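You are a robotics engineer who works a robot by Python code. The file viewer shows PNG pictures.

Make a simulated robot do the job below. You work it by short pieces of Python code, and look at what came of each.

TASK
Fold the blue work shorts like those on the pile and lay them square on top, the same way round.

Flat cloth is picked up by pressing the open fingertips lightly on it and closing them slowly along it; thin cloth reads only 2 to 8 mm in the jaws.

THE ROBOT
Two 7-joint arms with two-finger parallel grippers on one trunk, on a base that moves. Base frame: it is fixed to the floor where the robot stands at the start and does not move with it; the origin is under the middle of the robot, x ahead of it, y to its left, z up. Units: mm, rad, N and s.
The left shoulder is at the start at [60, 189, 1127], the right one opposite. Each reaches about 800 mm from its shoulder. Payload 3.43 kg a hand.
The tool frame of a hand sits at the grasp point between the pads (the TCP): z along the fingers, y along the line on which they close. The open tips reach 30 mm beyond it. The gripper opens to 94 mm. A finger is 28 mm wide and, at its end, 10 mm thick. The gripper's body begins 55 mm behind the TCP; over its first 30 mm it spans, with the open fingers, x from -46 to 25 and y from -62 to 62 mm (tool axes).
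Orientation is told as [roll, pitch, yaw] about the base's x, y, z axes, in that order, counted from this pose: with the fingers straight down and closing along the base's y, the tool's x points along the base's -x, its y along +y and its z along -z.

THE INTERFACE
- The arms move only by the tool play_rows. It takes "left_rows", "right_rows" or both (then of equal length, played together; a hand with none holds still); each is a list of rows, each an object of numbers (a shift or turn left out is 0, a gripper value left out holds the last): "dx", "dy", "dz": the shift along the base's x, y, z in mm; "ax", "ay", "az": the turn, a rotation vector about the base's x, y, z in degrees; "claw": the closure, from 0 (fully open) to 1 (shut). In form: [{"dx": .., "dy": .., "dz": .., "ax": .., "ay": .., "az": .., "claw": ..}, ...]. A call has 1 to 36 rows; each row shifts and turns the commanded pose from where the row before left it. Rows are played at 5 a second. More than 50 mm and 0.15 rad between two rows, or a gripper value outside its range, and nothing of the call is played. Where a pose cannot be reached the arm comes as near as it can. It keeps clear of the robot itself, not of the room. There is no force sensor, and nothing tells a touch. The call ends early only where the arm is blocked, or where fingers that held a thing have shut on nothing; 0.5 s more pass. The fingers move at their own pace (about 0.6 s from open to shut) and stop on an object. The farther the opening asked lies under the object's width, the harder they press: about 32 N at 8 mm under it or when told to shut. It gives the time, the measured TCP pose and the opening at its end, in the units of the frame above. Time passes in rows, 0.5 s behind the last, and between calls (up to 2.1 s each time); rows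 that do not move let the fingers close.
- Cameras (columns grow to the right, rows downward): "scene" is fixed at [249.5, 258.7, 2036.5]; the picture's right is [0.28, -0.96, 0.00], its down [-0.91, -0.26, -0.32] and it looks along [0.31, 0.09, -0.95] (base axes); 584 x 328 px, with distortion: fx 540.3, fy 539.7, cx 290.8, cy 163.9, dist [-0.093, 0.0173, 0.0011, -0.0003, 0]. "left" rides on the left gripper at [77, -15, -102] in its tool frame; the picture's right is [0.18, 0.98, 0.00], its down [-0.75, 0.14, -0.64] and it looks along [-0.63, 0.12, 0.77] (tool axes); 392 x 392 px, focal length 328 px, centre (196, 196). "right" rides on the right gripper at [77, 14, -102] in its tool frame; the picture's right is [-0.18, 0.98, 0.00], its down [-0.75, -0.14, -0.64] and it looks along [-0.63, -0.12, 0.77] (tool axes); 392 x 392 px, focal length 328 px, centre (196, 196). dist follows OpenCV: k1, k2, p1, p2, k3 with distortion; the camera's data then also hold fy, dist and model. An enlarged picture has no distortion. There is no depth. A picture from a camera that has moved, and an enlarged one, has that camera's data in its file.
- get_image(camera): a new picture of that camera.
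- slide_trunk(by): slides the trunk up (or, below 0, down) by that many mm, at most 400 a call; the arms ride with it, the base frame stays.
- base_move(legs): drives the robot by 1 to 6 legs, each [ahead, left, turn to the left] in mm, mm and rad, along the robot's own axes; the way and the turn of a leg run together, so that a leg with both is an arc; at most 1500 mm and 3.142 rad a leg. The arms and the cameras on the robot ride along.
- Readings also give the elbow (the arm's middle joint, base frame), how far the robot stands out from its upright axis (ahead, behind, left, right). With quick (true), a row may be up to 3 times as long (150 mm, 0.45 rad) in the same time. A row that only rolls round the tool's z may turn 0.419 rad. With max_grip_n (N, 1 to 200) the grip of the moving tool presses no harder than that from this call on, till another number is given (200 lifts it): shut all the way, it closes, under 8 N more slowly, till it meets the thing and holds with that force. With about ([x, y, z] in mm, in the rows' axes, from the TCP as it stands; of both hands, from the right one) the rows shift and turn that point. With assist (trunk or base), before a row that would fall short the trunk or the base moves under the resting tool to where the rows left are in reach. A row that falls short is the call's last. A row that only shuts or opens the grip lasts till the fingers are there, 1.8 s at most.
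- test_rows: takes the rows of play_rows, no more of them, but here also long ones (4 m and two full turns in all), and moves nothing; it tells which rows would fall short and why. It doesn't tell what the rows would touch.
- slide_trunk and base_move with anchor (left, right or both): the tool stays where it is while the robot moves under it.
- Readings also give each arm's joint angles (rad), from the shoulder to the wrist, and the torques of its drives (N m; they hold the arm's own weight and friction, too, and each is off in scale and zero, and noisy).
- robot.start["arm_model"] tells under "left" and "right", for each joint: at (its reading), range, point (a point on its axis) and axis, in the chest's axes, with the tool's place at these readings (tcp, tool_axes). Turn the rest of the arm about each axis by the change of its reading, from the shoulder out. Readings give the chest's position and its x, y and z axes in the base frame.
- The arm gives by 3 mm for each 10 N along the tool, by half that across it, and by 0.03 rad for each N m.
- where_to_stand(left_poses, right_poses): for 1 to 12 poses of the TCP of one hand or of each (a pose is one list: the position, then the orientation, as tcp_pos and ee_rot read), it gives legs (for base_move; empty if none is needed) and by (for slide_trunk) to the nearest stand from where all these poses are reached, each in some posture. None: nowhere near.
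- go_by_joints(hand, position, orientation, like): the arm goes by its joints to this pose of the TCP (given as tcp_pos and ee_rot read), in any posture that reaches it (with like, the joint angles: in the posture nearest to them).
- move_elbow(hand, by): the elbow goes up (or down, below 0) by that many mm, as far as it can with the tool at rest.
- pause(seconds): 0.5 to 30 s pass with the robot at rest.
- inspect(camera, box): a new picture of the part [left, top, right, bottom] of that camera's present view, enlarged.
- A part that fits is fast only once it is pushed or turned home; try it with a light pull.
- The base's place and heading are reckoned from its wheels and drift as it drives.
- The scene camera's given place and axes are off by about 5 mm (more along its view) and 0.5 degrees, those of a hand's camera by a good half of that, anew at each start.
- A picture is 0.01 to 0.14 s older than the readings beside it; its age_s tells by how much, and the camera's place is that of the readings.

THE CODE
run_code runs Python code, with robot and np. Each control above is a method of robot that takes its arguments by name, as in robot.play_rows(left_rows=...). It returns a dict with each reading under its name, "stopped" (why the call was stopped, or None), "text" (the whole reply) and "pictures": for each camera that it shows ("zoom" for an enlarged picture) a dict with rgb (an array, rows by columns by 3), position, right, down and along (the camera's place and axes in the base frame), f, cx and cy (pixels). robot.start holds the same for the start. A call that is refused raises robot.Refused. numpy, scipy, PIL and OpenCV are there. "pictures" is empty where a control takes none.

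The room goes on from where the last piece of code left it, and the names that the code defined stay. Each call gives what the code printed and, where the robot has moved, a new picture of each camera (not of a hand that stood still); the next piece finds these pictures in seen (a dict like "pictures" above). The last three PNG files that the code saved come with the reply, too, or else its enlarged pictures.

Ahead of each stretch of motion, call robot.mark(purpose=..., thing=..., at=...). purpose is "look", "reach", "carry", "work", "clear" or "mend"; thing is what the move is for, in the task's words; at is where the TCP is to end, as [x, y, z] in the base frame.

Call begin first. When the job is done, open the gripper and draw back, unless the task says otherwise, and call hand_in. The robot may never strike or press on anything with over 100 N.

Request:
begin()

```text
The code runs in /workdir/runs/start0.
clock: 0.0
left_tcp_pos: [307.6, 455.5, 1081.8]
left_ee_rot: [-0.007, 0.005, 0.0]
left_gripper_width: 94.0
left_joint angles: [0.822, 0.222, 0.143, 1.829, 0.0, 0.955, -0.822]
left_joint torques: [0.47, -9.94, -8.14, -4.29, -0.02, 0.09, -0.03]
left_elbow: [143.9, 279.0, 1417.9]
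right_tcp_pos: [348.8, 44.6, 1060.9]
right_ee_rot: [-0.01, 0.001, 0.0]
right_gripper_width: 94.0
right_joint angles: [-0.682, 0.243, 0.209, 1.796, -0.007, 0.901, 0.686]
right_joint torques: [-0.38, -9.25, -6.86, -2.85, -0.04, -0.01, -0.08]
right_elbow: [168.0, -101.9, 1408.9]
trunk travel left (down, up): [-699.0, 291.0]
robot x, y, heading: [1.7, -0.6, 0.002]
stands out: [400.0, 230.0, 520.0, 280.0]
chest position: [1.0, 1.5, 1126.4]
chest axes: [[1.0, 0.0, -0.0009], [0.0, 1.0, -0.0013], [0.0009, 0.0013, 1.0]]
at 0 s; pictures: scene, right, left
```

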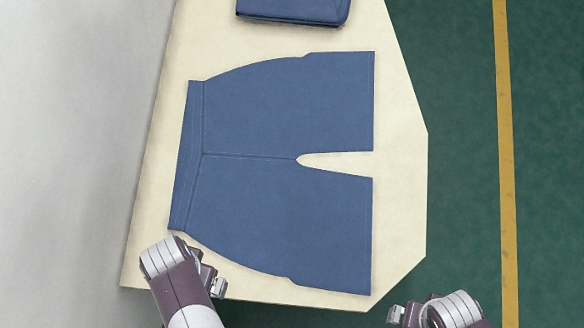

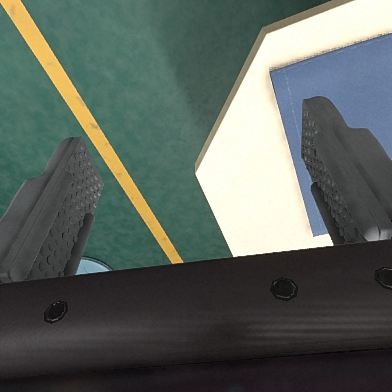

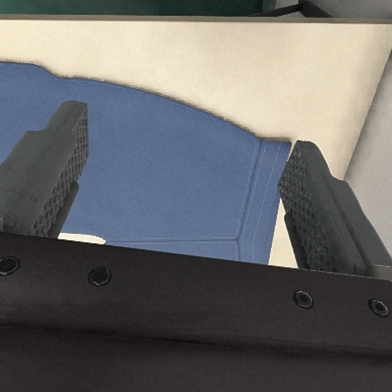

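```python
from PIL import Image
import cv2
print(robot.start.keys())
for k,v in robot.start['pictures'].items():
    print(k,{a:(b if a!='rgb' else b.shape) for a,b in v.items()})
print(robot.start['arm_model'])
r=robot.inspect(camera='scene',box=[220,0,370,84])
z1=r['pictures']['zoom']
print({a:(b if a!='rgb' else b.shape) for a,b in z1.items()})
r=robot.inspect(camera='scene',box=[110,0,440,328])
z2=r['pictures']['zoom']
print({a:(b if a!='rgb' else b.shape) for a,b in z2.items()})
```

```text
dict_keys(['stopped', 'text', 'clock', 'left_tcp_pos', 'left_ee_rot', 'left_gripper_width', 'left_joint angles', 'left_joint torques', 'left_elbow', 'right_tcp_pos', 'right_ee_rot', 'right_gripper_width', 'right_joint angles', 'right_joint torques', 'right_elbow', 'trunk travel left (down, up)', 'robot x, y, heading', 'stands out', 'chest position', 'chest axes', 'pictures', 'arm_model'])
scene {'position': array([ 249.5,  258.7, 2036.5]), 'right': array([ 0.2783, -0.9605,  0.    ]), 'down': array([-0.9089, -0.2633, -0.3235]), 'along': array([ 0.3107,  0.09  , -0.9462]), 'f': 540.3, 'cx': 290.8, 'cy': 163.9, 'fy': 539.7, 'dist': array([-0.093 ,  0.0173,  0.0011, -0.0003,  0.    ]), 'model': 'radial', 'age_s': 0.096, 'rgb': (328, 584, 3)}
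right {'position': array([ 272.5,   60. , 1162.5]), 'right': array([ 0.184 ,  0.9829, -0.0111]), 'down': array([ 0.7564, -0.1343,  0.6403]), 'along': array([ 0.6277, -0.1263, -0.7681]), 'f': 327.7, 'cx': 196.0, 'cy': 196.0, 'age_s': 0.1, 'rgb': (392, 392, 3)}
left {'position': array([ 231.8,  442. , 1183.5]), 'right': array([-0.1839,  0.9829, -0.0054]), 'down': array([0.7585, 0.1455, 0.6353]), 'along': array([ 0.6252,  0.1127, -0.7723]), 'f': 327.7, 'cx': 196.0, 'cy': 196.0, 'age_s': 0.083, 'rgb': (392, 392, 3)}
{'left': {'at': [0.82205, 0.22131, 0.14242, 1.82963, 0.00017, 0.95522, -0.8224], 'range': [[-2.25147, 2.25147], [-0.31416, 2.70526], [-0.45379, 1.65806], [0.03491, 2.56563], [-2.86234, 2.86234], [-2.00713, 0.95993], [-3.00197, 3.00197]], 'point': [[59.1, 187.5, -99.3], [59.0, 187.4, 0.7], [82.6, 212.7, 155.6], [143.0, 277.7, 291.8], [204.6, 344.0, 269.7], [306.4, 453.6, 162.6], [306.2, 453.3, 92.6]], 'axis': [[-0.0009, -0.0013, 1.0], [-0.7326, 0.6807, 0.0002], [-0.7326, 0.6807, 0.0002], [-0.7326, 0.6807, 0.0002], [-0.5535, -0.5959, 0.5819], [-0.7326, 0.6806, 0.0001], [0.0038, 0.004, 1.0]], 'slides': [False, False, False, False, False, False, False], 'tcp': [305.7, 452.8, -42.4], 'tool_axes': [[-1.0, 0.0003, 0.0038], [0.0003, 1.0, -0.004], [-0.0038, -0.004, -1.0]]}, 'right': {'at': [-0.68173, 0.24208, 0.20909, 1.79577, -0.0075, 0.90129, 0.68609], 'range': [[-2.25147, 2.25147], [-0.31416, 2.70526], [-0.45379, 1.65806], [0.03491, 2.56563], [-2.86234, 2.86234], [-2.00713, 0.95993], [-3.00197, 3.00197]], 'point': [[59.1, -190.2, -99.8], [59.0, -190.3, 0.2], [88.4, -166.5, 154.4], [166.3, -103.4, 282.3], [235.6, -47.1, 255.3], [347.1, 43.4, 140.4], [347.1, 42.9, 70.4]], 'axis': [[0.0009, 0.0013, -1.0], [-0.6301, 0.7765, 0.0004], [-0.6301, 0.7765, 0.0004], [-0.6301, 0.7765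, 0.0004], [0.6062, 0.4923, -0.6247], [-0.6337, 0.7735, -0.0054], [-0.0006, -0.0075, -1.0]], 'slides': [False, False, False, False, False, False, False], 'tcp': [347.0, 41.9, -64.6], 'tool_axes': [[-1.0, -0.0002, 0.0006], [-0.0002, 1.0, -0.0075], [-0.0006, -0.0075, -1.0]]}}
{'position': array([ 249.5,  258.7, 2036.5]), 'right': array([ 0.2783, -0.9605,  0.    ]), 'down': array([-0.9089, -0.2633, -0.3235]), 'along': array([ 0.3107,  0.09  , -0.9462]), 'f': 2061.0, 'cx': 275.5, 'cy': 633.2, 'age_s': 0.096, 'rgb': (327, 584, 3)}
{'position': array([ 249.5,  258.7, 2036.5]), 'right': array([ 0.2783, -0.9605,  0.    ]), 'down': array([-0.9089, -0.2633, -0.3235]), 'along': array([ 0.3107,  0.09  , -0.9462]), 'f': 528.4, 'cx': 300.5, 'cy': 163.7, 'age_s': 0.096, 'rgb': (327, 584, 3)}
at 0 s; pictures: 002_zoom.png, 003_zoom.png
```

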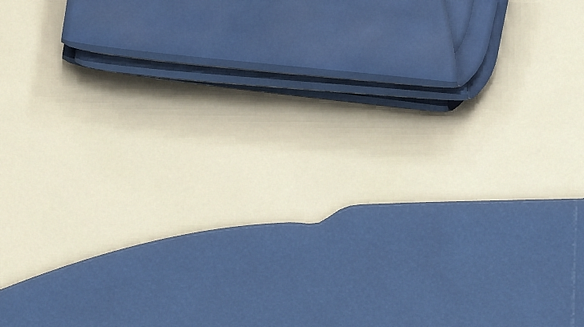

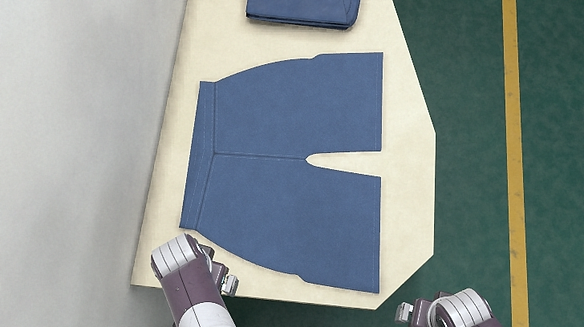

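```python
def ray(p,u,v):
    if 'dist' in p and p.get('dist') is not None:
        K=np.array([[p['f'],0,p['cx']],[0,p.get('fy',p['f']),p['cy']],[0,0,1]])
        x,y=cv2.undistortPoints(np.array([[[u,v]]],float),K,np.array(p['dist'],float))[0,0]
    else:
        x=(u-p['cx'])/p['f'];y=(v-p['cy'])/p['f']
    d=np.array(p['along'])+x*np.array(p['right'])+y*np.array(p['down'])
    return np.array(p['position'],float),d/np.linalg.norm(d)
def onz(p,u,v,z):
    o,d=ray(p,u,v);return o+d*(z-o[2])/d[2]
def tri(*obs):
    A=np.zeros((3,3));b=np.zeros(3)
    rs=[ray(*o) for o in obs]
    for o,d in rs:
        M=np.eye(3)-np.outer(d,d);A+=M;b+=M@o
    X=np.linalg.solve(A,b)
    return X,[np.linalg.norm(np.cross(X-o,d)) for o,d in rs]
def proj(p,X):
    X=np.atleast_2d(np.array(X,float))-np.array(p['position'])
    x=X@p['right']/(X@p['along']);y=X@p['down']/(X@p['along'])
    if 'dist' in p and p.get('dist') is not None:
        k1,k2,p1,p2,k3=p['dist'];r2=x*x+y*y;f=1+k1*r2+k2*r2**2+k3*r2**3
        x,y=x*f+2*p1*x*y+p2*(r2+2*x*x),y*f+p1*(r2+2*y*y)+2*p2*x*y
    return np.stack([x*p['f']+p['cx'],y*p.get('fy',p['f'])+p['cy']],-1)
def save(p,name,s=1):
    im=p['rgb'] if isinstance(p,dict) else p
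    if s!=1: im=cv2.resize(im,None,fx=s,fy=s,interpolation=cv2.INTER_CUBIC)
    Image.fromarray(im).save(name)
P0=robot.start['pictures']
save(P0['scene'],'s0.png',2.5);save(P0['left'],'l0.png',2.5);save(P0['right'],'r0.png',2.5)
```

```text
at 0 s; pictures: s0.png, l0.png, r0.png
```

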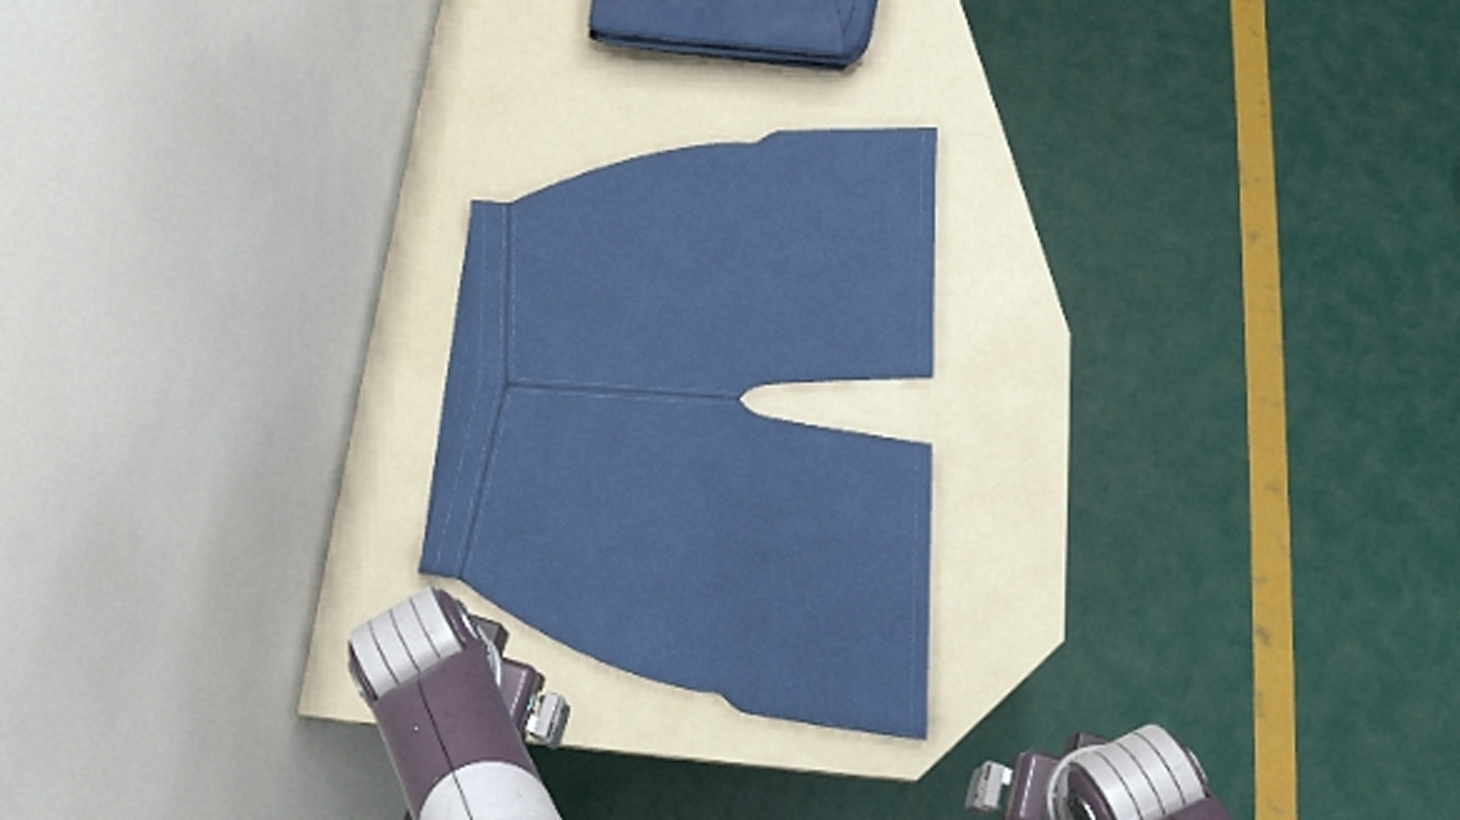

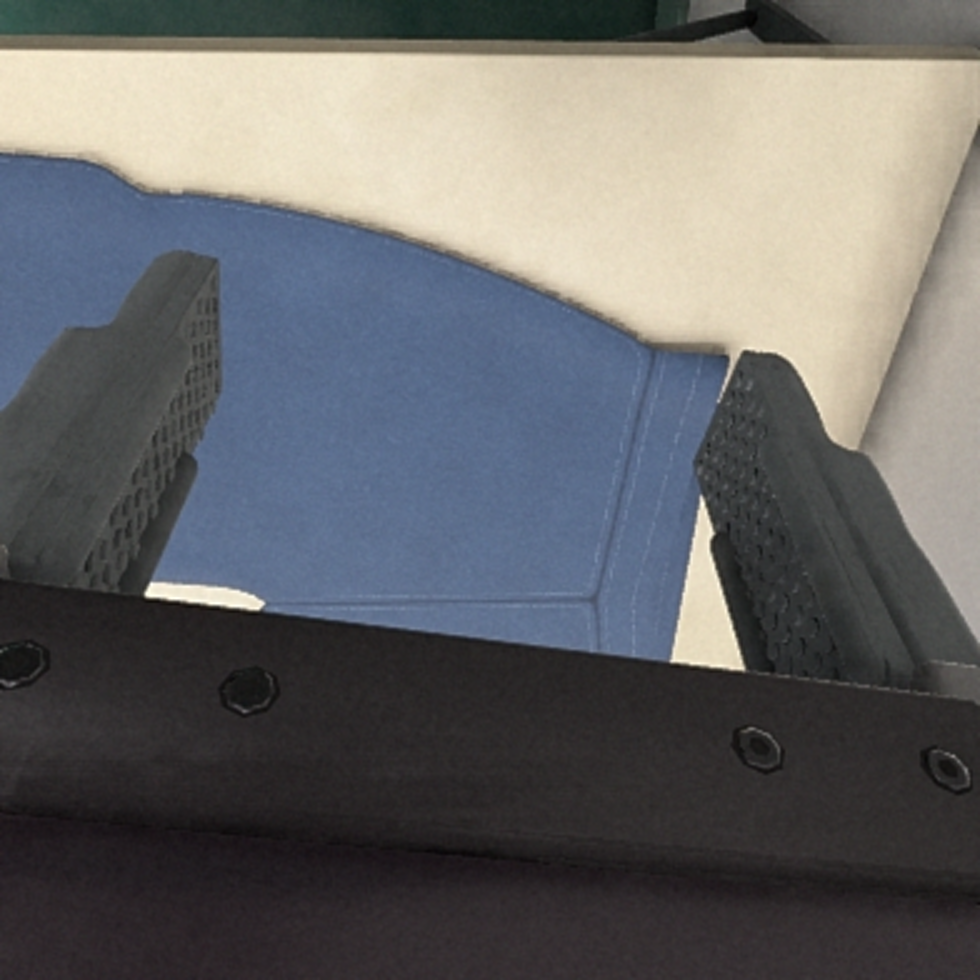

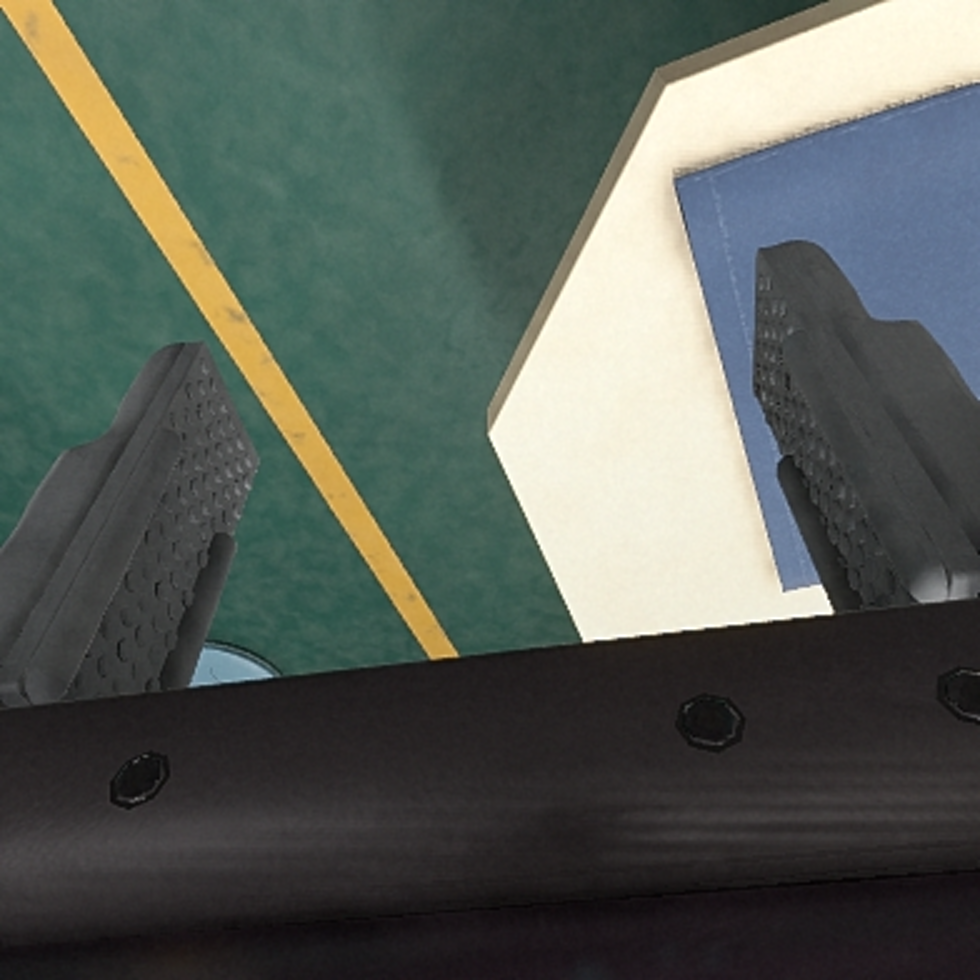

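```python
S,L,R=P0['scene'],P0['left'],P0['right']
def q(p,u,v,s=2.5): return (p,(u+.5)/s-.5,(v+.5)/s-.5)
np.set_printoptions(precision=1,suppress=True)
print('waist near',tri(q(S,419,572),q(L,727,356)))
print('crotch',tri(q(S,739,399),q(L,266,603)))
print('band mid',tri(q(S,506,384),q(L,596,599)))
print('hem near out',tri(q(S,926,740),q(R,675,180)))
print('hem near in',tri(q(S,932,444),q(R,783,592)))
print('table c1',tri(q(S,918,779),q(R,665,85)))
print('table c2',tri(q(S,1064,641),q(R,489,432)))
print('notch',tri(q(S,720,693),q(L,143,193)))
```

```text
waist near (array([421.5, 603.4, 809.6]), [np.float64(2.9805710914364805), np.float64(2.980571091436641)])
crotch (array([668.7, 367.1, 801.3]), [np.float64(1.9689543403700271), np.float64(1.9689543403701604)])
band mid (array([621.5, 588.5, 801.1]), [np.float64(3.0518997058404365), np.float64(3.0518997058406496)])
hem near out (array([407.3, 115. , 797.3]), [np.float64(3.7603062220051227), np.float64(3.760306222005146)])
hem near in (array([680. , 173.2, 800.5]), [np.float64(5.606655956139321), np.float64(5.606655956139333)])
table c1 (array([372.6, 113.4, 782.8]), [np.float64(2.3043093208761816), np.float64(2.304309320876309)])
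table c2 (array([526.8,  11.6, 799.6]), [np.float64(4.527416269186975), np.float64(4.527416269186976)])
notch (array([392.8, 307.5, 806.7]), [np.float64(0.0016275335773751048), np.float64(0.001627533577456589)])
at 0 s; pictures: none, as the robot has not moved
```

```python
def plan(p,z=800,xr=(250,1350),yr=(-100,850),s=1.0,grid=True):
    # image: up=+x, left=+y
    xs=np.arange(xr[1],xr[0],-1/s);ys=np.arange(yr[1],yr[0],-1/s)
    X,Y=np.meshgrid(xs,ys,indexing='ij')
    Pts=np.stack([X.ravel(),Y.ravel(),np.full(X.size,z)],-1)
    uv=proj(p,Pts).reshape(X.shape+(2,)).astype(np.float32)
    behind=((Pts-p['position'])@p['along']).reshape(X.shape)<=0
    uv[behind]=-10
    im=cv2.remap(p['rgb'],uv[...,0],uv[...,1],cv2.INTER_CUBIC)
    if grid:
        im=im.copy()
        for x in range(int(np.ceil(xr[0]/100))*100,xr[1],100):
            r=int((xr[1]-x)*s);ov=im.copy();cv2.line(ov,(0,r),(im.shape[1],r),(255,0,0),1);im=cv2.addWeighted(ov,.3,im,.7,0);cv2.putText(im,str(x),(2,r-2),0,.45,(255,0,0),1)
        for y in range(int(np.ceil(yr[0]/100))*100,yr[1],100):
            c=int((yr[1]-y)*s);ov=im.copy();cv2.line(ov,(c,0),(c,im.shape[0]),(255,0,0),1);im=cv2.addWeighted(ov,.3,im,.7,0);cv2.putText(im,str(y),(c+2,12),0,.45,(255,0,0),1)
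    return im
save(plan(S),'plan0.png')
pts=dict(wn=(419,572),wf=(471,200),bn=(462,579),bf=(513,203),crotch=(739,399),bm=(506,384),hno=(926,740),hni=(932,444),hfi=(933,377),hfo=(937,127),nn=(720,693),nn2=(742,711),nf=(757,142),nf2=(778,131),
 t1=(918,779),t2=(1064,641),t3=(1070,335),t4=(961,0),t0=(299,714),t5=(441,0),p1=(590,38),p2=(848,69))
G={}
for k,(u,v) in pts.items():
    G[k]=onz(*q(S,u,v),803);print(k,G[k])
```

```text
wn [421.5 608.2 803. ]
wf [800.8 692.6 803. ]
bn [426.6 567.2 803. ]
bf [809.3 649.8 803. ]
crotch [668.9 368.8 803. ]
bm [620.7 591.1 803. ]
hno [403.9 118.3 803. ]
hni [676.4 178.4 803. ]
hfi [743.5 193.3 803. ]
hfo [1017.5  252.9  803. ]
nn [393.2 307.6 803. ]
nn2 [383.2 284.1 803. ]
nf [946.9 429.  803. ]
nf2 [965.7 411.5 803. ]
t1 [368.7 117.  803. ]
t2 [525.4  16.8 803. ]
t3 [825.   72.4 803. ]
t4 [1181.2  263.3  803. ]
t0 [266.6 668.7 803. ]
t5 [1023.7  809.4  803. ]
p1 [1020.8  636.4  803. ]
p2 [1060.   360.1  803. ]
at 0 s; pictures: plan0.png
```

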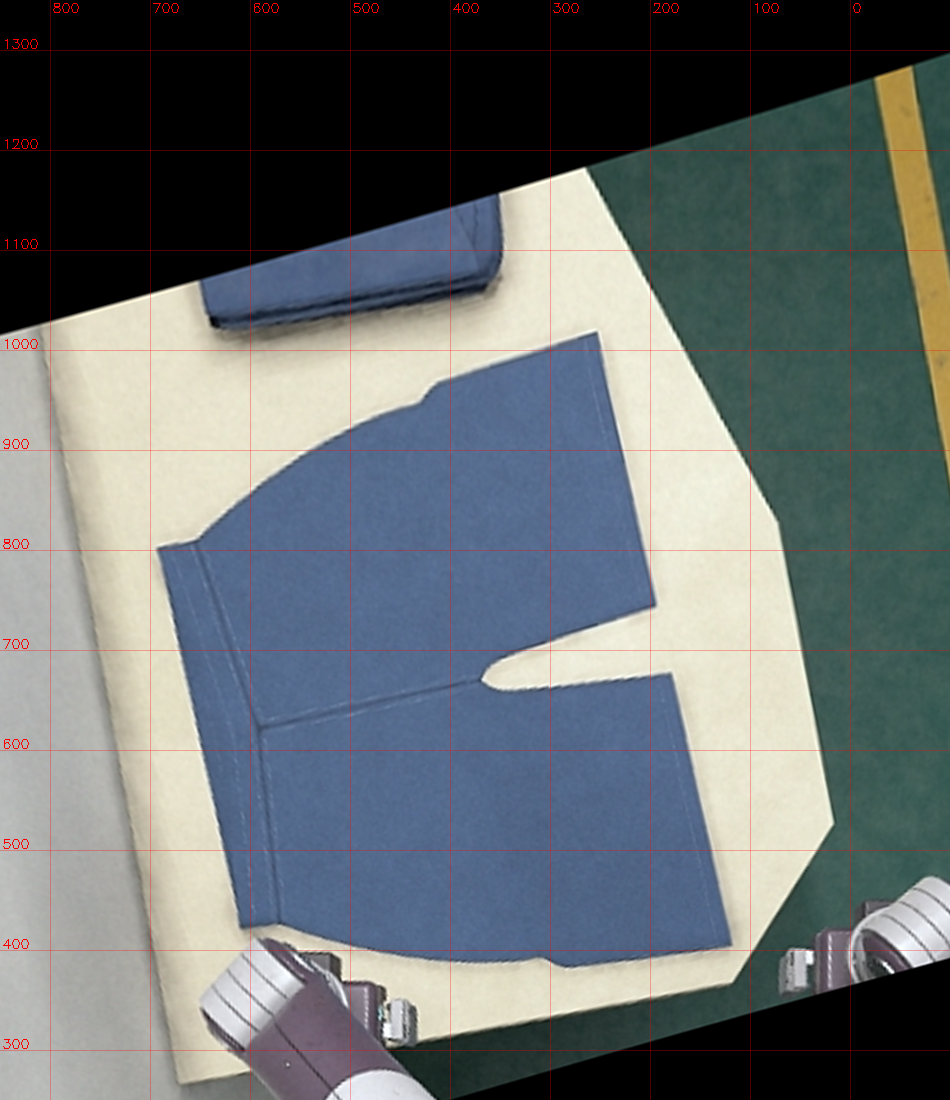

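```python
a=robot.inspect(camera='scene',box=[222,0,302,45])['pictures']['zoom']
b=robot.inspect(camera='scene',box=[290,0,370,45])['pictures']['zoom']
c=robot.inspect(camera='right',box=[50,220,150,320])['pictures']['zoom']
save(a,'za.png',2);save(b,'zb.png',2);save(c,'zc.png',1.5)
for uv in [(584,0),(584,164),(584,328),(430,328),(430,0),(250,328)]:
    print(uv,onz(S,*uv,0),onz(S,*uv,450),onz(S,*uv,800))
for z in (0,200,300,450): print(z,onz(*q(R,215,642),z),onz(*q(R,283,676),z))
for uv in [(0,0),(0,100),(0,200),(0,280),(100,260),(200,260),(100,0),(200,0)]: print(uv,onz(R,*uv,0))
```

```text
(584, 0) [2070.  -629.5    0. ] [1667.8 -433.3  450. ] [1354.9 -280.6  800. ]
(584, 164) [1252.9 -701.5    0. ] [1031.2 -489.3  450. ] [ 858.8 -324.3  800. ]
(584, 328) [ 601.7 -777.6    0. ] [ 523.9 -548.6  450. ] [ 463.3 -370.5  800. ]
(430, 328) [ 450.6 -213.     0. ] [ 406.1 -108.7  450. ] [371.6 -27.7 800. ]
(430, 0) [1847.5   65.8    0. ] [1494.4  108.5  450. ] [1219.8  141.6  800. ]
(250, 328) [270.8 419.2   0. ] [266.1 383.8 450. ] [262.4 356.2 800. ]
0 [1541.6 -807.     0. ] [1681.5 -700.5    0. ]
200 [1323.3 -657.9  200. ] [1439.1 -569.6  200. ]
300 [1214.1 -583.3  300. ] [1317.9 -504.2  300. ]
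450 [1050.3 -471.4  450. ] [1136.1 -406.1  450. ]
(0, 0) [ 338.8 -583.9    0. ]
(0, 100) [ 635.2 -766.6    0. ]
(0, 200) [ 1085.2 -1044.2     0. ]
(0, 280) [ 1657.3 -1396.9     0. ]
(100, 260) [1583.5 -740.3    0. ]
(200, 260) [1678.1 -194.     0. ]
(100, 0) [ 395.4 -278.2    0. ]
(200, 0) [451.8  25.7   0. ]
at 0 s; pictures: za.png, zb.png, zc.png
```

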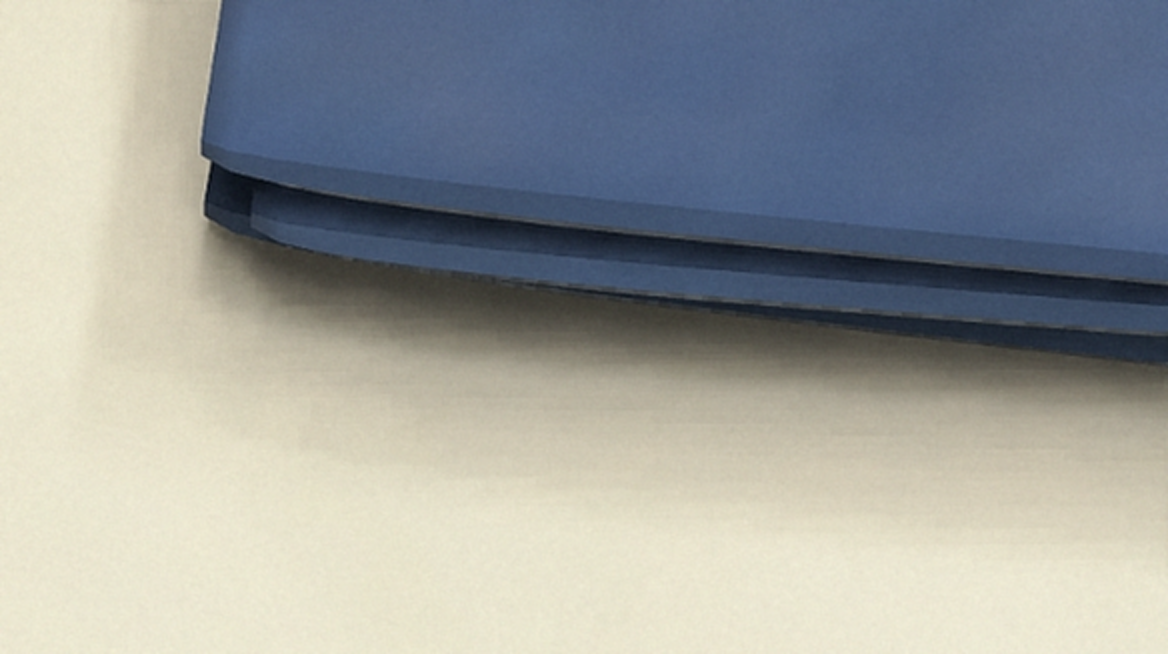

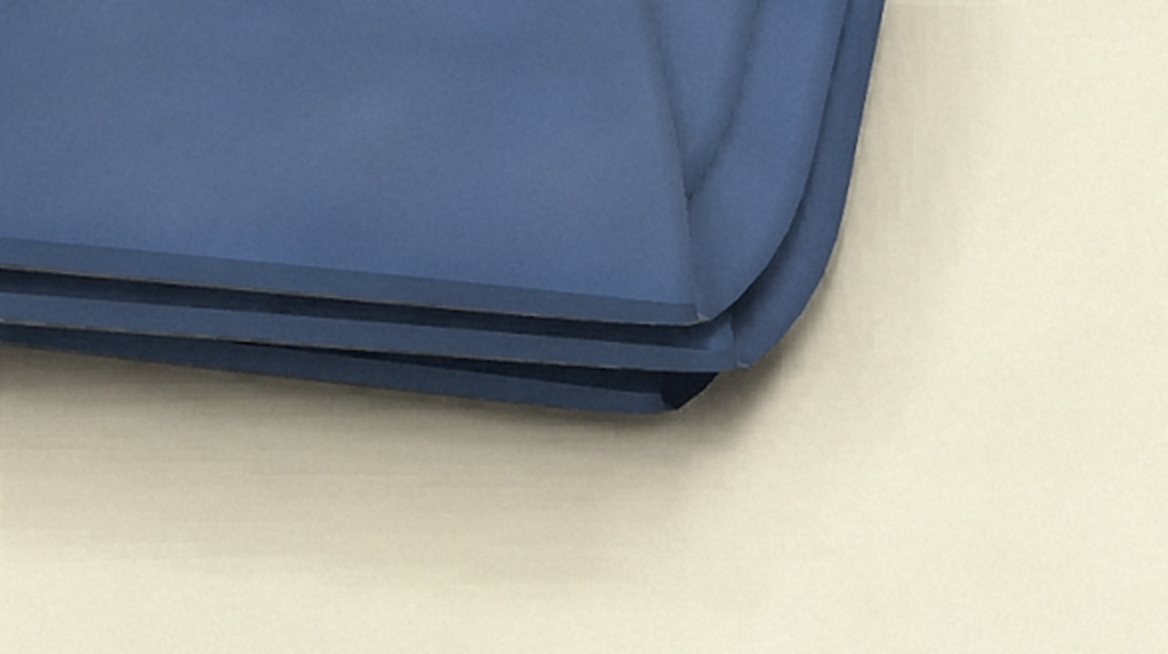

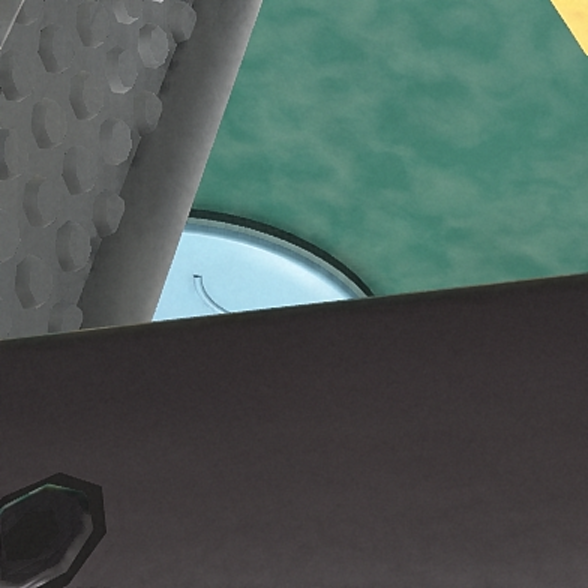

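```python
from scipy.spatial.transform import Rotation as Rot, Slerp
R0=np.diag([-1.,1,-1])
def Rof(rpy): return Rot.from_euler('xyz',rpy).as_matrix()@R0
def rpyof(Rm): return Rot.from_matrix(Rm@R0.T).as_euler('xyz')
def RV(axis,deg): 
    a=np.array(axis,float);return Rot.from_rotvec(a/np.linalg.norm(a)*np.radians(deg)).as_matrix()
def ori(yaw,tilt=0,tdir=None):
    # hand yawed by yaw (deg), fingers leaned by tilt toward the heading tdir (default yaw)
    if tdir is None: tdir=yaw
    t=np.radians(tdir)
    return RV([np.sin(t),-np.cos(t),0],tilt)@RV([0,0,1],yaw)@R0
last=robot.start
def pose(h,r=None):
    r=r or last
    return np.array(r[h+'_tcp_pos'],float),Rof(r[h+'_ee_rot'])
def rows_from(p0,R0_,seq):
    rows=[];p,Rm=p0,R0_
    for (p1,R1,c) in seq:
        d=np.array(p1)-p;rv=np.degrees(Rot.from_matrix(R1@Rm.T).as_rotvec())
        row=dict(dx=float(d[0]),dy=float(d[1]),dz=float(d[2]),ax=float(rv[0]),ay=float(rv[1]),az=float(rv[2]))
        if c is not None: row['claw']=float(c)
        rows.append(row);p,Rm=np.array(p1,float),R1
    return rows
def line(p0,Ra,p1,Rb,n,c0=None,c1=None,ease=True,bump=None):
    sl=Slerp([0,1],Rot.from_matrix([Ra,Rb]));out=[]
    for i in range(1,n+1):
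        t=i/n
        s=(0.5*t+0.5*(3*t*t-2*t**3)) if ease else t
        p=np.array(p0)+(np.array(p1)-np.array(p0))*s
        if bump is not None: p=p+np.array(bump)*4*s*(1-s)
        c=None if c1 is None else (c1 if c0 is None else c0+(c1-c0)*s)
        out.append((p,sl(min(s,1)).as_matrix(),c))
    return out
def mx(rows):
    return max(np.linalg.norm([r['dx'],r['dy'],r['dz']]) for r in rows),max(np.radians(np.linalg.norm([r['ax'],r['ay'],r['az']])) for r in rows)
def brief(r):
    global last
    last=r
    for k in ['stopped','clock','left_tcp_pos','left_ee_rot','left_gripper_width','right_tcp_pos','right_ee_rot','right_gripper_width','left_joint angles','right_joint angles','left_joint torques','right_joint torques','left_elbow','right_elbow','robot x, y, heading','chest position','stands out']:
        if k in r: print(k,r[k])
pL,RL=pose('left')
tp=np.array([575,440,1255.]);tR=ori(-2,29,10)
cam=tp+tR@np.array([77,-15,-102.])
fake=dict(position=cam,right=tR@np.array([.18,.98,0]),down=tR@np.array([-.75,.14,-.64]),along=tR@np.array([-.63,.12,.77]),f=328,cx=196,cy=196)
print(cam,proj(fake,[[1155,522,850],[1010,630,850],[1040,360,850],[1270,670,850],[1300,400,850]]))
rows=rows_from(pL,RL,line(pL,RL,tp,tR,9))
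print(mx(rows))
print(robot.test_rows(left_rows=rows)['text'])
z=robot.inspect(camera='left',box=[230,0,392,60])
```

```text
[ 458.5  420.8 1306.2] [[191.9 127.2]
 [250.8  94. ]
 [123.7  91.6]
 [236.8 152.7]
 [142.8 151.8]]
(np.float64(44.19187006980025), np.float64(0.07115530063710943))
left hand would fall short: row 2, 3, 4, 5, 6, 7, 8, 9 (row 2: joint 6 at its end (1 is at the shoulder); short by 23.0 mm and 0.035 rad; the last pose is in reach with the trunk moved by 100.0 mm; with assist the robot looks for a place from which the rows are in reach)
at 0 s; pictures: scene, 008_zoom.png
```

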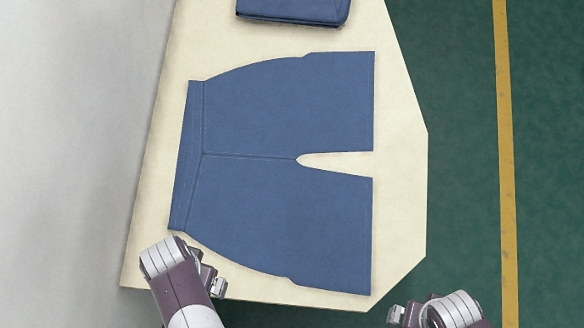

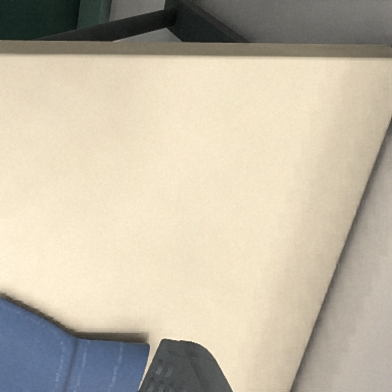

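```python
from scipy.optimize import least_squares
AM=robot.start['arm_model']
def fk(h,qv):
    m=AM[h];Rm=np.eye(3);t=np.zeros(3);pts=[]
    for a,p,ax,qq in zip(m['at'],m['point'],m['axis'],qv):
        p=np.array(p);ax=np.array(ax)/np.linalg.norm(ax)
        pts.append(Rm@p+t)
        Rj=Rot.from_rotvec(ax*(qq-a)).as_matrix()
        t=t+Rm@(p-Rj@p);Rm=Rm@Rj
    return Rm@np.array(m['tcp'])+t,Rm@np.array(m['tool_axes']).T,np.array(pts)
def ik(h,p,Rm,base,q0=None):
    # base=(x,y,heading_rad,chest_z)
    Rb=RV([0,0,1],np.degrees(base[2]));pc=Rb.T@(np.array(p)-np.array([base[0],base[1],base[3]]));Rc=Rb.T@Rm
    lo,hi=np.array(AM[h]['range']).T
    q0=np.clip(np.array(AM[h]['at'] if q0 is None else q0),lo+1e-3,hi-1e-3)
    def f(qv):
        a,b,_=fk(h,qv)
        return np.r_[(a-pc),300*Rot.from_matrix(b@Rc.T).as_rotvec(),0.5*(qv-q0)]
    s=least_squares(f,q0,bounds=(lo,hi))
    pts=fk(h,s.x)[2]@Rb.T+np.array([base[0],base[1],base[3]])
    return s.x,np.linalg.norm(s.fun[:6]),pts
np.set_printoptions(precision=2,suppress=True)
# max horizontal reach from the shoulder for a TCP at z=830
for tilt in (0,15,30,45):
    o=[]
    for cz in (950,1030,1127,1200,1280,1350):
        lo_,hi_=300,850
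        for _ in range(8):
            d=(lo_+hi_)/2
            e=ik('left',[60+d,188,828],ori(0,tilt),(0,0,0,cz),q0=[0,.9,.3,.9,0,.5,0])[1]
            if e<1.5: lo_=d
            else: hi_=d
        o.append(int(lo_))
    print(tilt,o)
for tp,t in (([520,440,1230],35),([560,440,1220],35),([560,440,1260],42),([520,430,1280],42)):
    print(tp,t,ik('left',tp,ori(0,t,15),(0,0,0,1127))[:2])
zz=z['pictures']['zoom']
for uv in [(172,5),(172,28),(40,40),(250,42)]: print(onz(zz,*uv,0))
```

```text
0 [486, 536, 562, 559, 538, 501]
15 [611, 635, 637, 620, 590, 551]
30 [693, 695, 682, 663, 628, 585]
45 [738, 736, 718, 693, 652, 602]
[520, 440, 1230] 35 (array([ 0.57,  0.36, -0.02,  1.42,  0.24,  0.81, -0.69]), np.float64(0.000680113425464044))
[560, 440, 1220] 35 (array([ 0.52,  0.49, -0.04,  1.28,  0.2 ,  0.83, -0.61]), np.float64(0.0012634470934019587))
[560, 440, 1260] 42 (array([ 0.53,  0.42, -0.05,  1.31,  0.26,  0.76, -0.66]), np.float64(0.000980083222674239))
[520, 430, 1280] 42 (array([ 0.56,  0.28, -0.04,  1.43,  0.29,  0.78, -0.7 ]), np.float64(0.0005526455696307859))
[352.49 793.76   0.  ]
[377.47 803.9    0.  ]
[423.27 636.88   0.  ]
[373.9  912.15   0.  ]
at 0 s; pictures: none, as the robot has not moved
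```

```python
tp=np.array([545,445,1245.]);tR=ori(0,39,12)
cam=tp+tR@np.array([77,-15,-102.])
fake=dict(position=cam,right=tR@np.array([.18,.98,0]),down=tR@np.array([-.75,.14,-.64]),along=tR@np.array([-.63,.12,.77]),f=328,cx=196,cy=196)
print(cam,proj(fake,[[1155,522,850],[1010,630,850],[1040,360,850],[1270,670,850],[1300,400,850]]))
rows=rows_from(pL,RL,line(pL,RL,tp,tR,8,bump=[0,0,-20]))
print(mx(rows))
t=robot.test_rows(left_rows=rows)['text'];print(t)
if 'short' not in t:
    robot.mark(purpose='look',thing='the pile',at=tp.tolist())
    r=robot.play_rows(left_rows=rows);brief(r)
```

```text
[ 422.31  420.29 1274.91] [[178.09  84.82]
 [238.1   53.59]
 [106.82  48.78]
 [223.44 109.77]
 [128.45 107.67]]
(np.float64(45.585422938277546), np.float64(0.10600937403099886))
every row is in reach
stopped None
clock 2.1
left_tcp_pos [544.9, 444.4, 1244.7]
left_ee_rot [0.173, -0.661, -0.06]
left_gripper_width 94.0
right_tcp_pos [349.2, 44.4, 1061.1]
right_ee_rot [-0.01, 0.003, 0.0]
right_gripper_width 94.0
left_joint angles [0.564, 0.389, -0.017, 1.339, 0.304, 0.803, -0.707]
right_joint angles [-0.682, 0.243, 0.208, 1.796, -0.009, 0.904, 0.688]
left_joint torques [0.77, -13.03, -9.04, -5.23, 0.25, -0.63, -0.07]
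right_joint torques [-0.45, -9.63, -6.91, -2.85, -0.02, 0.03, -0.08]
left_elbow [187.1, 269.1, 1408.9]
right_elbow [166.9, -102.1, 1409.1]
robot x, y, heading [1.7, -0.6, 0.002]
chest position [1.5, 1.3, 1126.4]
stands out [580.0, 230.0, 500.0, 280.0]
at 2 s; pictures: scene, left
```

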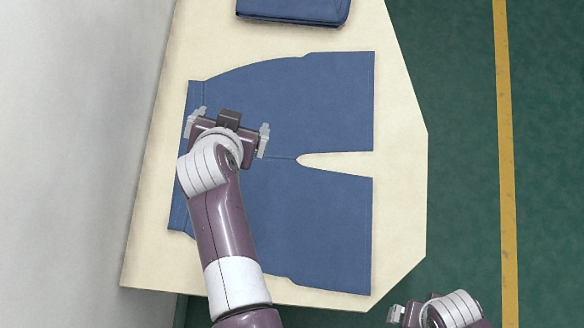

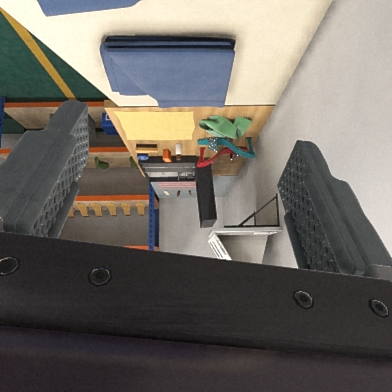

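```python
L1=seen['left']
za=robot.inspect(camera='left',box=[88,0,248,160])['pictures']['zoom']
zb=robot.inspect(camera='left',box=[92,28,172,108])['pictures']['zoom']
zc=robot.inspect(camera='left',box=[165,28,245,108])['pictures']['zoom']
save(za['rgb'][::-1,::-1].copy(),'za.png',3)
save(np.hstack([zc['rgb'][::-1,::-1],zb['rgb'][::-1,::-1]]).copy(),'zb.png',2)
save(plan(za,845,(950,1450),(280,780),2),'zc.png')
```

```text
at 2 s; pictures: za.png, zb.png, zc.png
```

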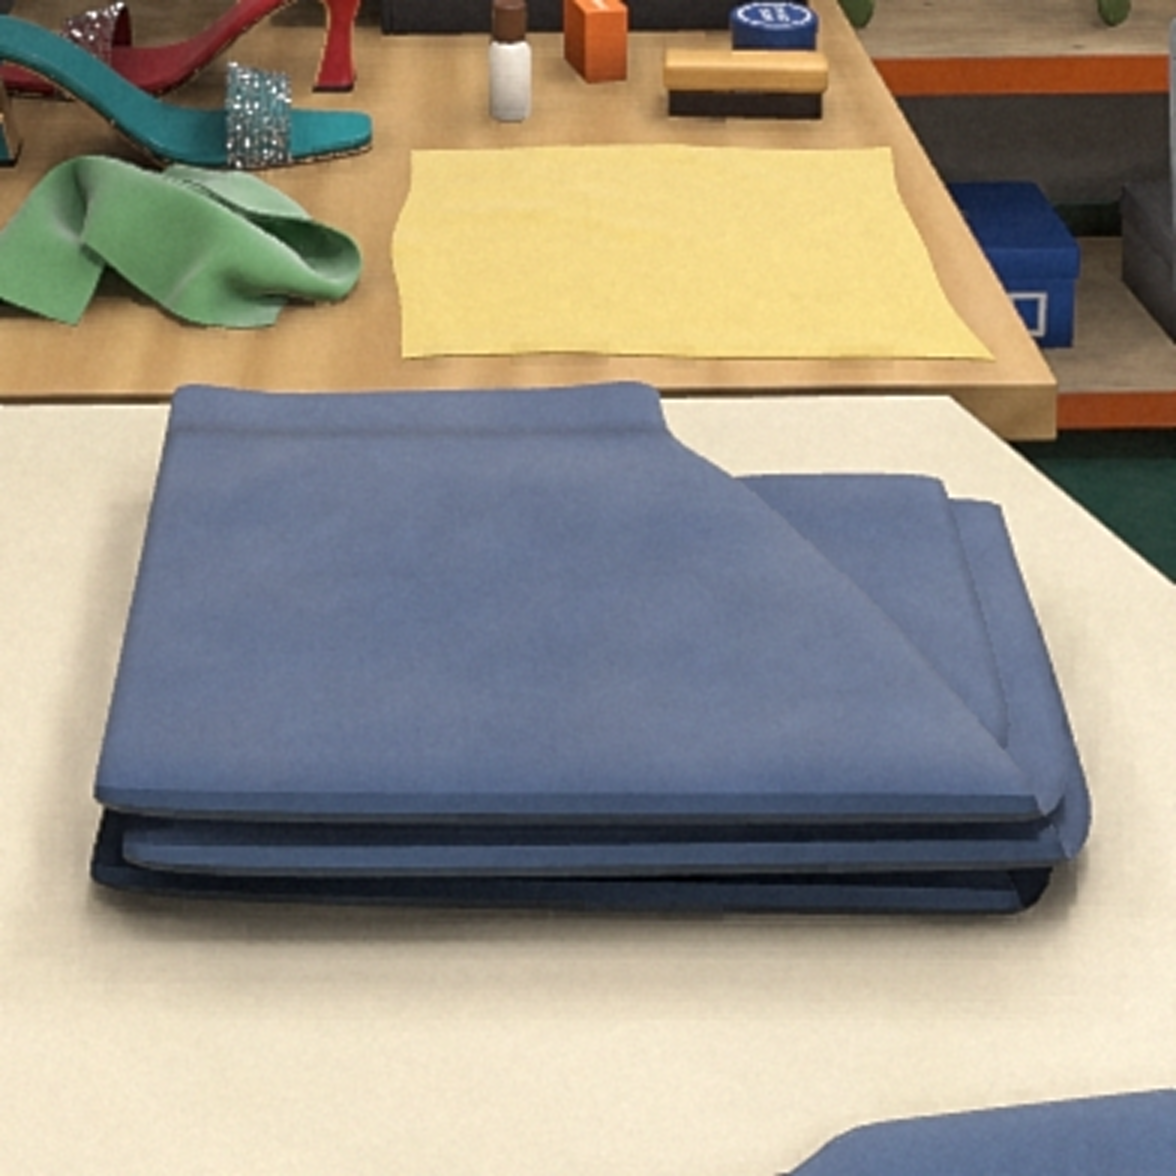

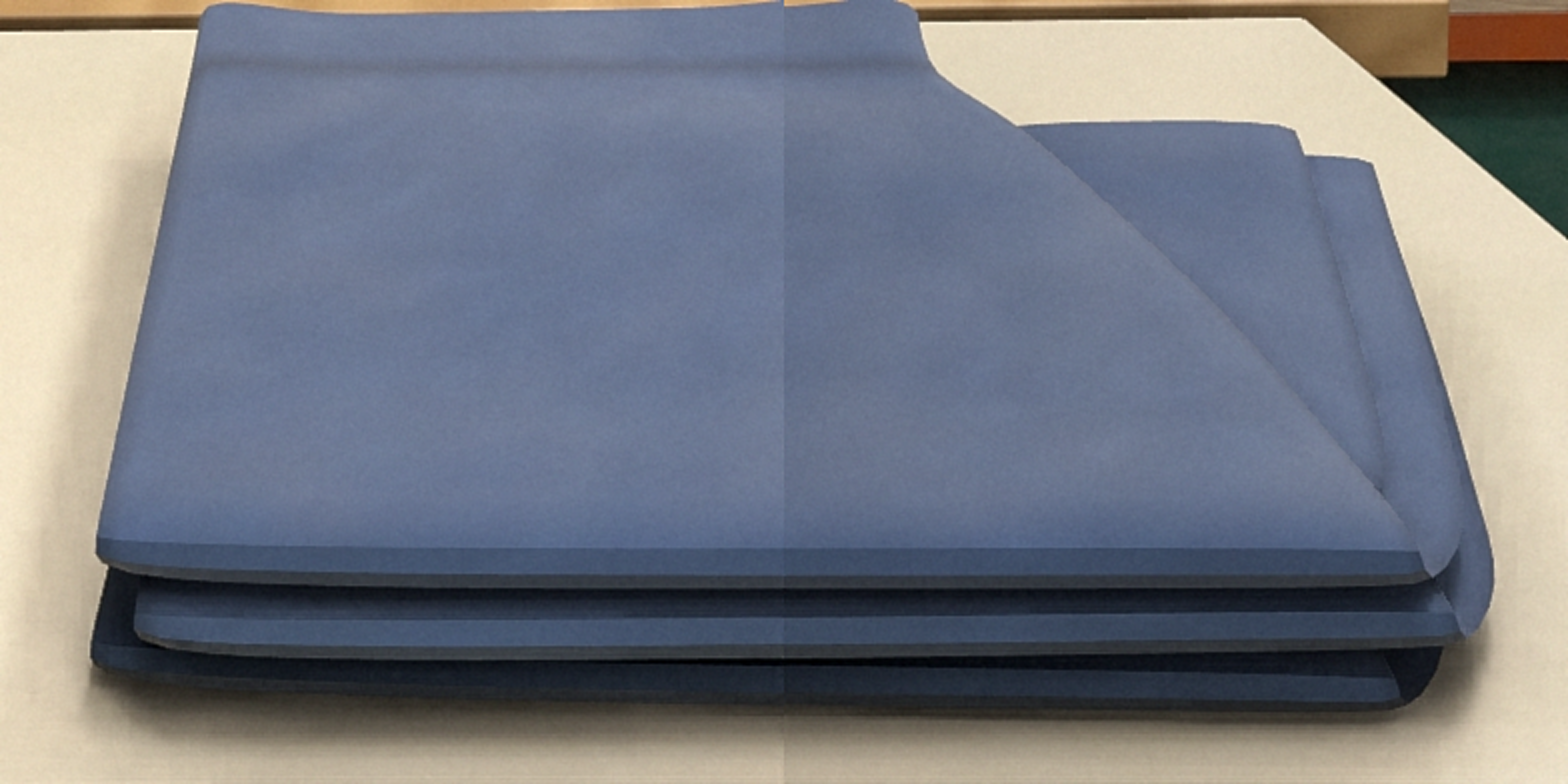

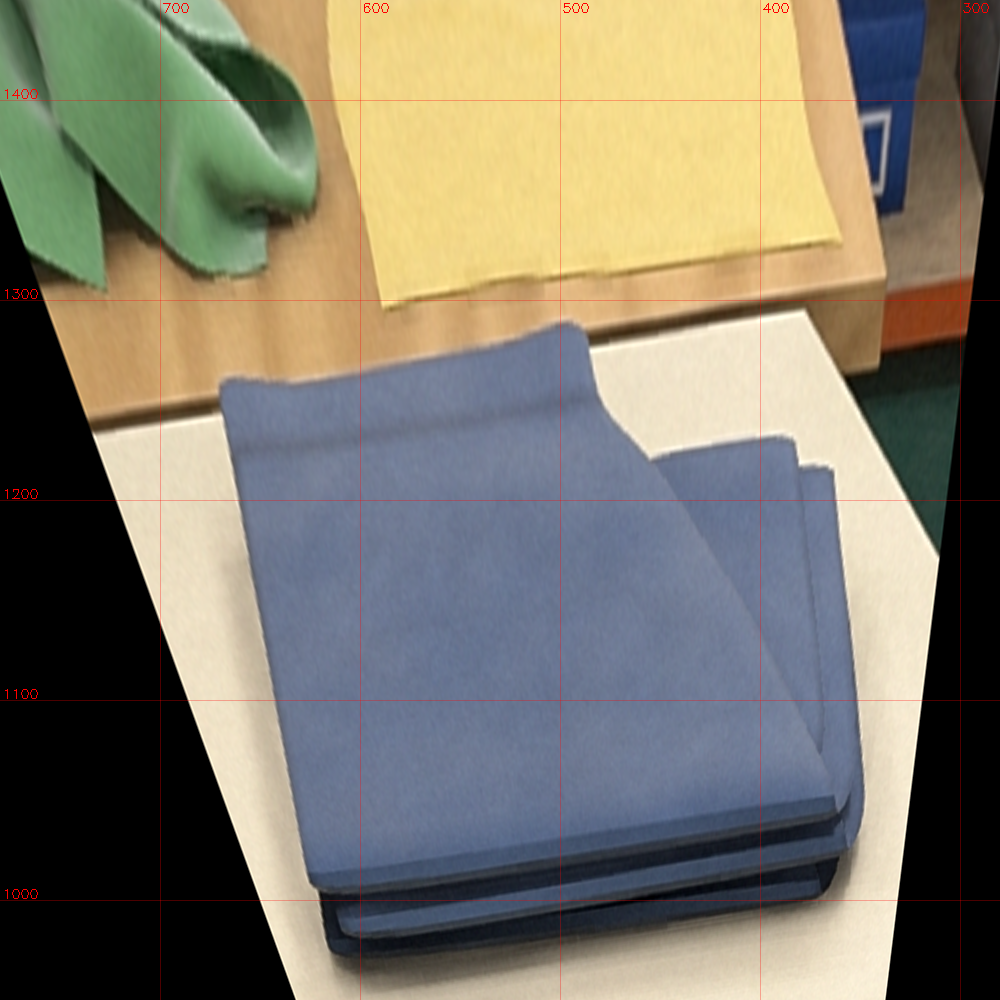

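```python
ZA=za
th=np.radians(12.3);U=np.array([np.cos(th),np.sin(th),0]);V=np.array([-np.sin(th),np.cos(th),0]);Z=np.array([0,0,1.])
def uv(p): return np.array([p@U,p@V,p[2]])
def W(u,v,z): return u*U+v*V+z*Z
def qa(u,v): return (ZA,391-((u+.5)/3-.5),391-((v+.5)/3-.5))
def qs(p,u,v): return (p,(u+.5)/2-.5,(v+.5)/2-.5)
for n,o1,o2 in [('top L',qa(95,797),qs(a,202,150)),('top R',qa(1035,797),qs(b,696,304)),('mid R',qa(1068,858),qs(b,740,367)),('bot L',qa(91,878),qs(a,205,214)),('bot R',qa(1020,908),qs(b,676,408)),('mid L',qa(124,857),qs(a,251,228))]:
    X,e=tri(o1,o2);print(n,X,uv(X),np.round(e,1))
for k,v_ in G.items(): print(k,uv(v_))
pR,RR=pose('right')
for tgt in ([60,-20,800],[0,-60,800]):
    mid=np.array([330,-80,800.]);Rm=ori(0,-35)
    seq=[(mid,Rm,None)]+line(mid,Rm,np.array(tgt,float),Rm,27,ease=False)
    print(robot.test_rows(right_rows=rows_from(pR,RR,seq))['text'])
```

```text
top L [1008.08  627.08  845.32] [1118.53  397.94  845.32] [2.3 2.3]
top R [1050.25  363.4   846.04] [1103.56  131.32  846.04] [0.3 0.3]
mid R [1052.55  353.78  826.43] [1103.75  121.44  826.43] [0.5 0.5]
bot L [1015.05  631.98  813.67] [1126.38  401.24  813.67] [2.3 2.3]
bot R [1053.39  365.4   807.86] [1107.05  132.61  807.86] [0.5 0.5]
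mid L [1004.23  617.94  830.06] [1112.82  389.83  830.06] [2.2 2.2]
wn [541.39 504.45 803.  ]
wf [929.96 506.1  803.  ]
bn [537.69 463.32 803.  ]
bf [929.18 462.44 803.  ]
crotch [732.1  217.89 803.  ]
bm [732.38 445.3  803.  ]
hno [419.82  29.56 803.  ]
hni [698.92  30.21 803.  ]
hfi [767.64  30.47 803.  ]
hfo [1048.02   30.34  803.  ]
nn [449.71 216.77 803.  ]
nn2 [434.96 195.9  803.  ]
nf [1016.59  217.46  803.  ]
nf2 [1031.22  196.37  803.  ]
t1 [385.15  35.78 803.  ]
t2 [516.92 -95.47 803.  ]
t3 [ 821.49 -105.    803.  ]
t4 [1210.22    5.66  803.  ]
t0 [402.91 596.53 803.  ]
t5 [1172.64  572.71  803.  ]
p1 [1132.91  404.33  803.  ]
p2 [1112.34  126.02  803.  ]
right hand would fall short: row 17, 18, 19, 20, 21, 22, 23, 24, 25, 26, 27, 28 (row 17: the arm would meet the robot's body; short by 13.0 mm and 0.0 rad; the last pose is in reach with the trunk moved by 100.0 mm; with assist the robot looks for a place from which the rows are in reach)
right hand would fall short: row 14, 15, 16, 17, 18, 19, 20, 21, 22, 23, 24, 25, 26, 27, 28 (row 14: the arm would meet the robot's body; short by 12.0 mm and 0.0 rad; no clear posture reaches the last pose from here; it does with the base 0.0 mm ahead and 100.0 to the left and the trunk moved by 150.0; with assist the robot looks for a place from which the rows are in reach)
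at 2 s; pictures: scene
```

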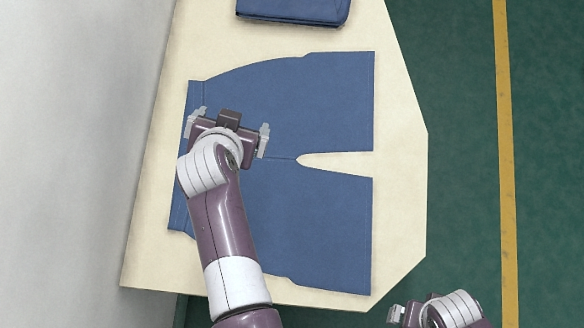

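```python
import re
def probe(h,az,z,tilt=-50,r0=330,r1=40,cx=0):
    p0,Ra=pose(h)
    d=np.array([np.cos(np.radians(az)),np.sin(np.radians(az)),0]);c=np.array([cx,0,z])
    Rm=ori(az,tilt)
    via=np.array([380,180 if h=='left' else -180,900.])
    n=29
    seq=[(via,ori(0,10),None),(c+d*r0,Rm,None)]+line(c+d*r0,Rm,c+d*r1,Rm,n,ease=False)
    t=robot.test_rows(**{h+'_rows':rows_from(p0,Ra,seq)})['text']
    m=re.search(r'\(row (\d+): ([^;]*); short by ([\d.]+)',t)
    if not m: return t[:80]
    k=int(m.group(1))-2
    return (r0+(r1-r0)*k/n, m.group(2), float(m.group(3)))
for z_ in (800,720,620):
    for az in (0,30,60,90):
        print(z_,az,probe('left',az,z_,tilt=-45))
```

```text
800 0 (330.0, 'the arm would meet the other arm', 173.0)
800 30 (170.0, 'the arm would meet the other arm', 6.0)
800 60 (250.0, "the arm would meet the robot's body", 11.0)
800 90 (330.0, "the arm would meet the robot's body", 264.0)
720 0 (330.0, 'the arm would meet the other arm', 211.0)
720 30 (180.0, 'the arm would meet the other arm', 4.0)
720 60 (120.0, "the arm would meet the robot's body", 5.0)
720 90 (330.0, "the arm would meet the robot's body", 279.0)
620 0 (330.0, 'the arm would meet the other arm', 272.0)
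620 30 (180.0, 'the arm would meet the other arm', 4.0)
620 60 (50.0, "the arm would meet the robot's body", 10.0)
620 90 (110.0, 'joint 1 at its end (1 is at the shoulder)', 8.0)
at 2 s; pictures: scene
```

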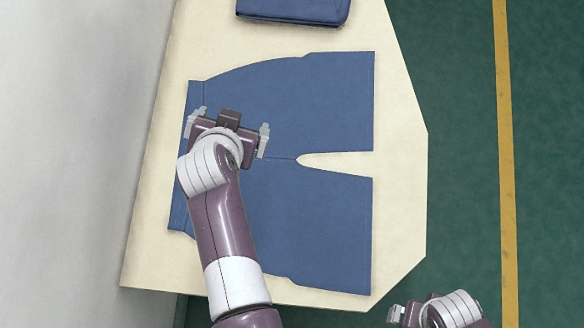

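```python
for z_,tl in ((800,-75),(740,-65),(660,-55),(580,-40),(480,-25)):
    for az in (0,-30,-60):
        print(z_,tl,az,probe('right',az,z_,tilt=tl,r0=270,r1=-20))
```

```text
800 -75 0 (270.0, 'joint 6 at its end (1 is at the shoulder)', 97.0)
800 -75 -30 (270.0, 'joint 6 at its end (1 is at the shoulder)', 49.0)
800 -75 -60 (270.0, 'joint 6 at its end (1 is at the shoulder)', 15.0)
740 -65 0 (270.0, 'joint 6 at its end (1 is at the shoulder)', 76.0)
740 -65 -30 (270.0, 'joint 6 at its end (1 is at the shoulder)', 21.0)
740 -65 -60 (20.0, 'joint 6 at its end (1 is at the shoulder)', 8.0)
660 -55 0 (270.0, 'joint 6 at its end (1 is at the shoulder)', 47.0)
660 -55 -30 (0.0, "the arm would meet the robot's body", 9.0)
660 -55 -60 (30.0, 'joint 6 at its end (1 is at the shoulder)', 6.0)
580 -40 0 (70.0, "the arm would meet the robot's body", 9.0)
580 -40 -30 (60.0, "the arm would meet the robot's body", 10.0)
580 -40 -60 (60.0, "the arm would meet the robot's body", 10.0)
480 -25 0 (270.0, "the arm would meet the robot's body", 21.0)
480 -25 -30 (170.0, "the arm would meet the robot's body", 6.0)
480 -25 -60 (180.0, "the arm would meet the robot's body", 10.0)
at 2 s; pictures: scene
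```

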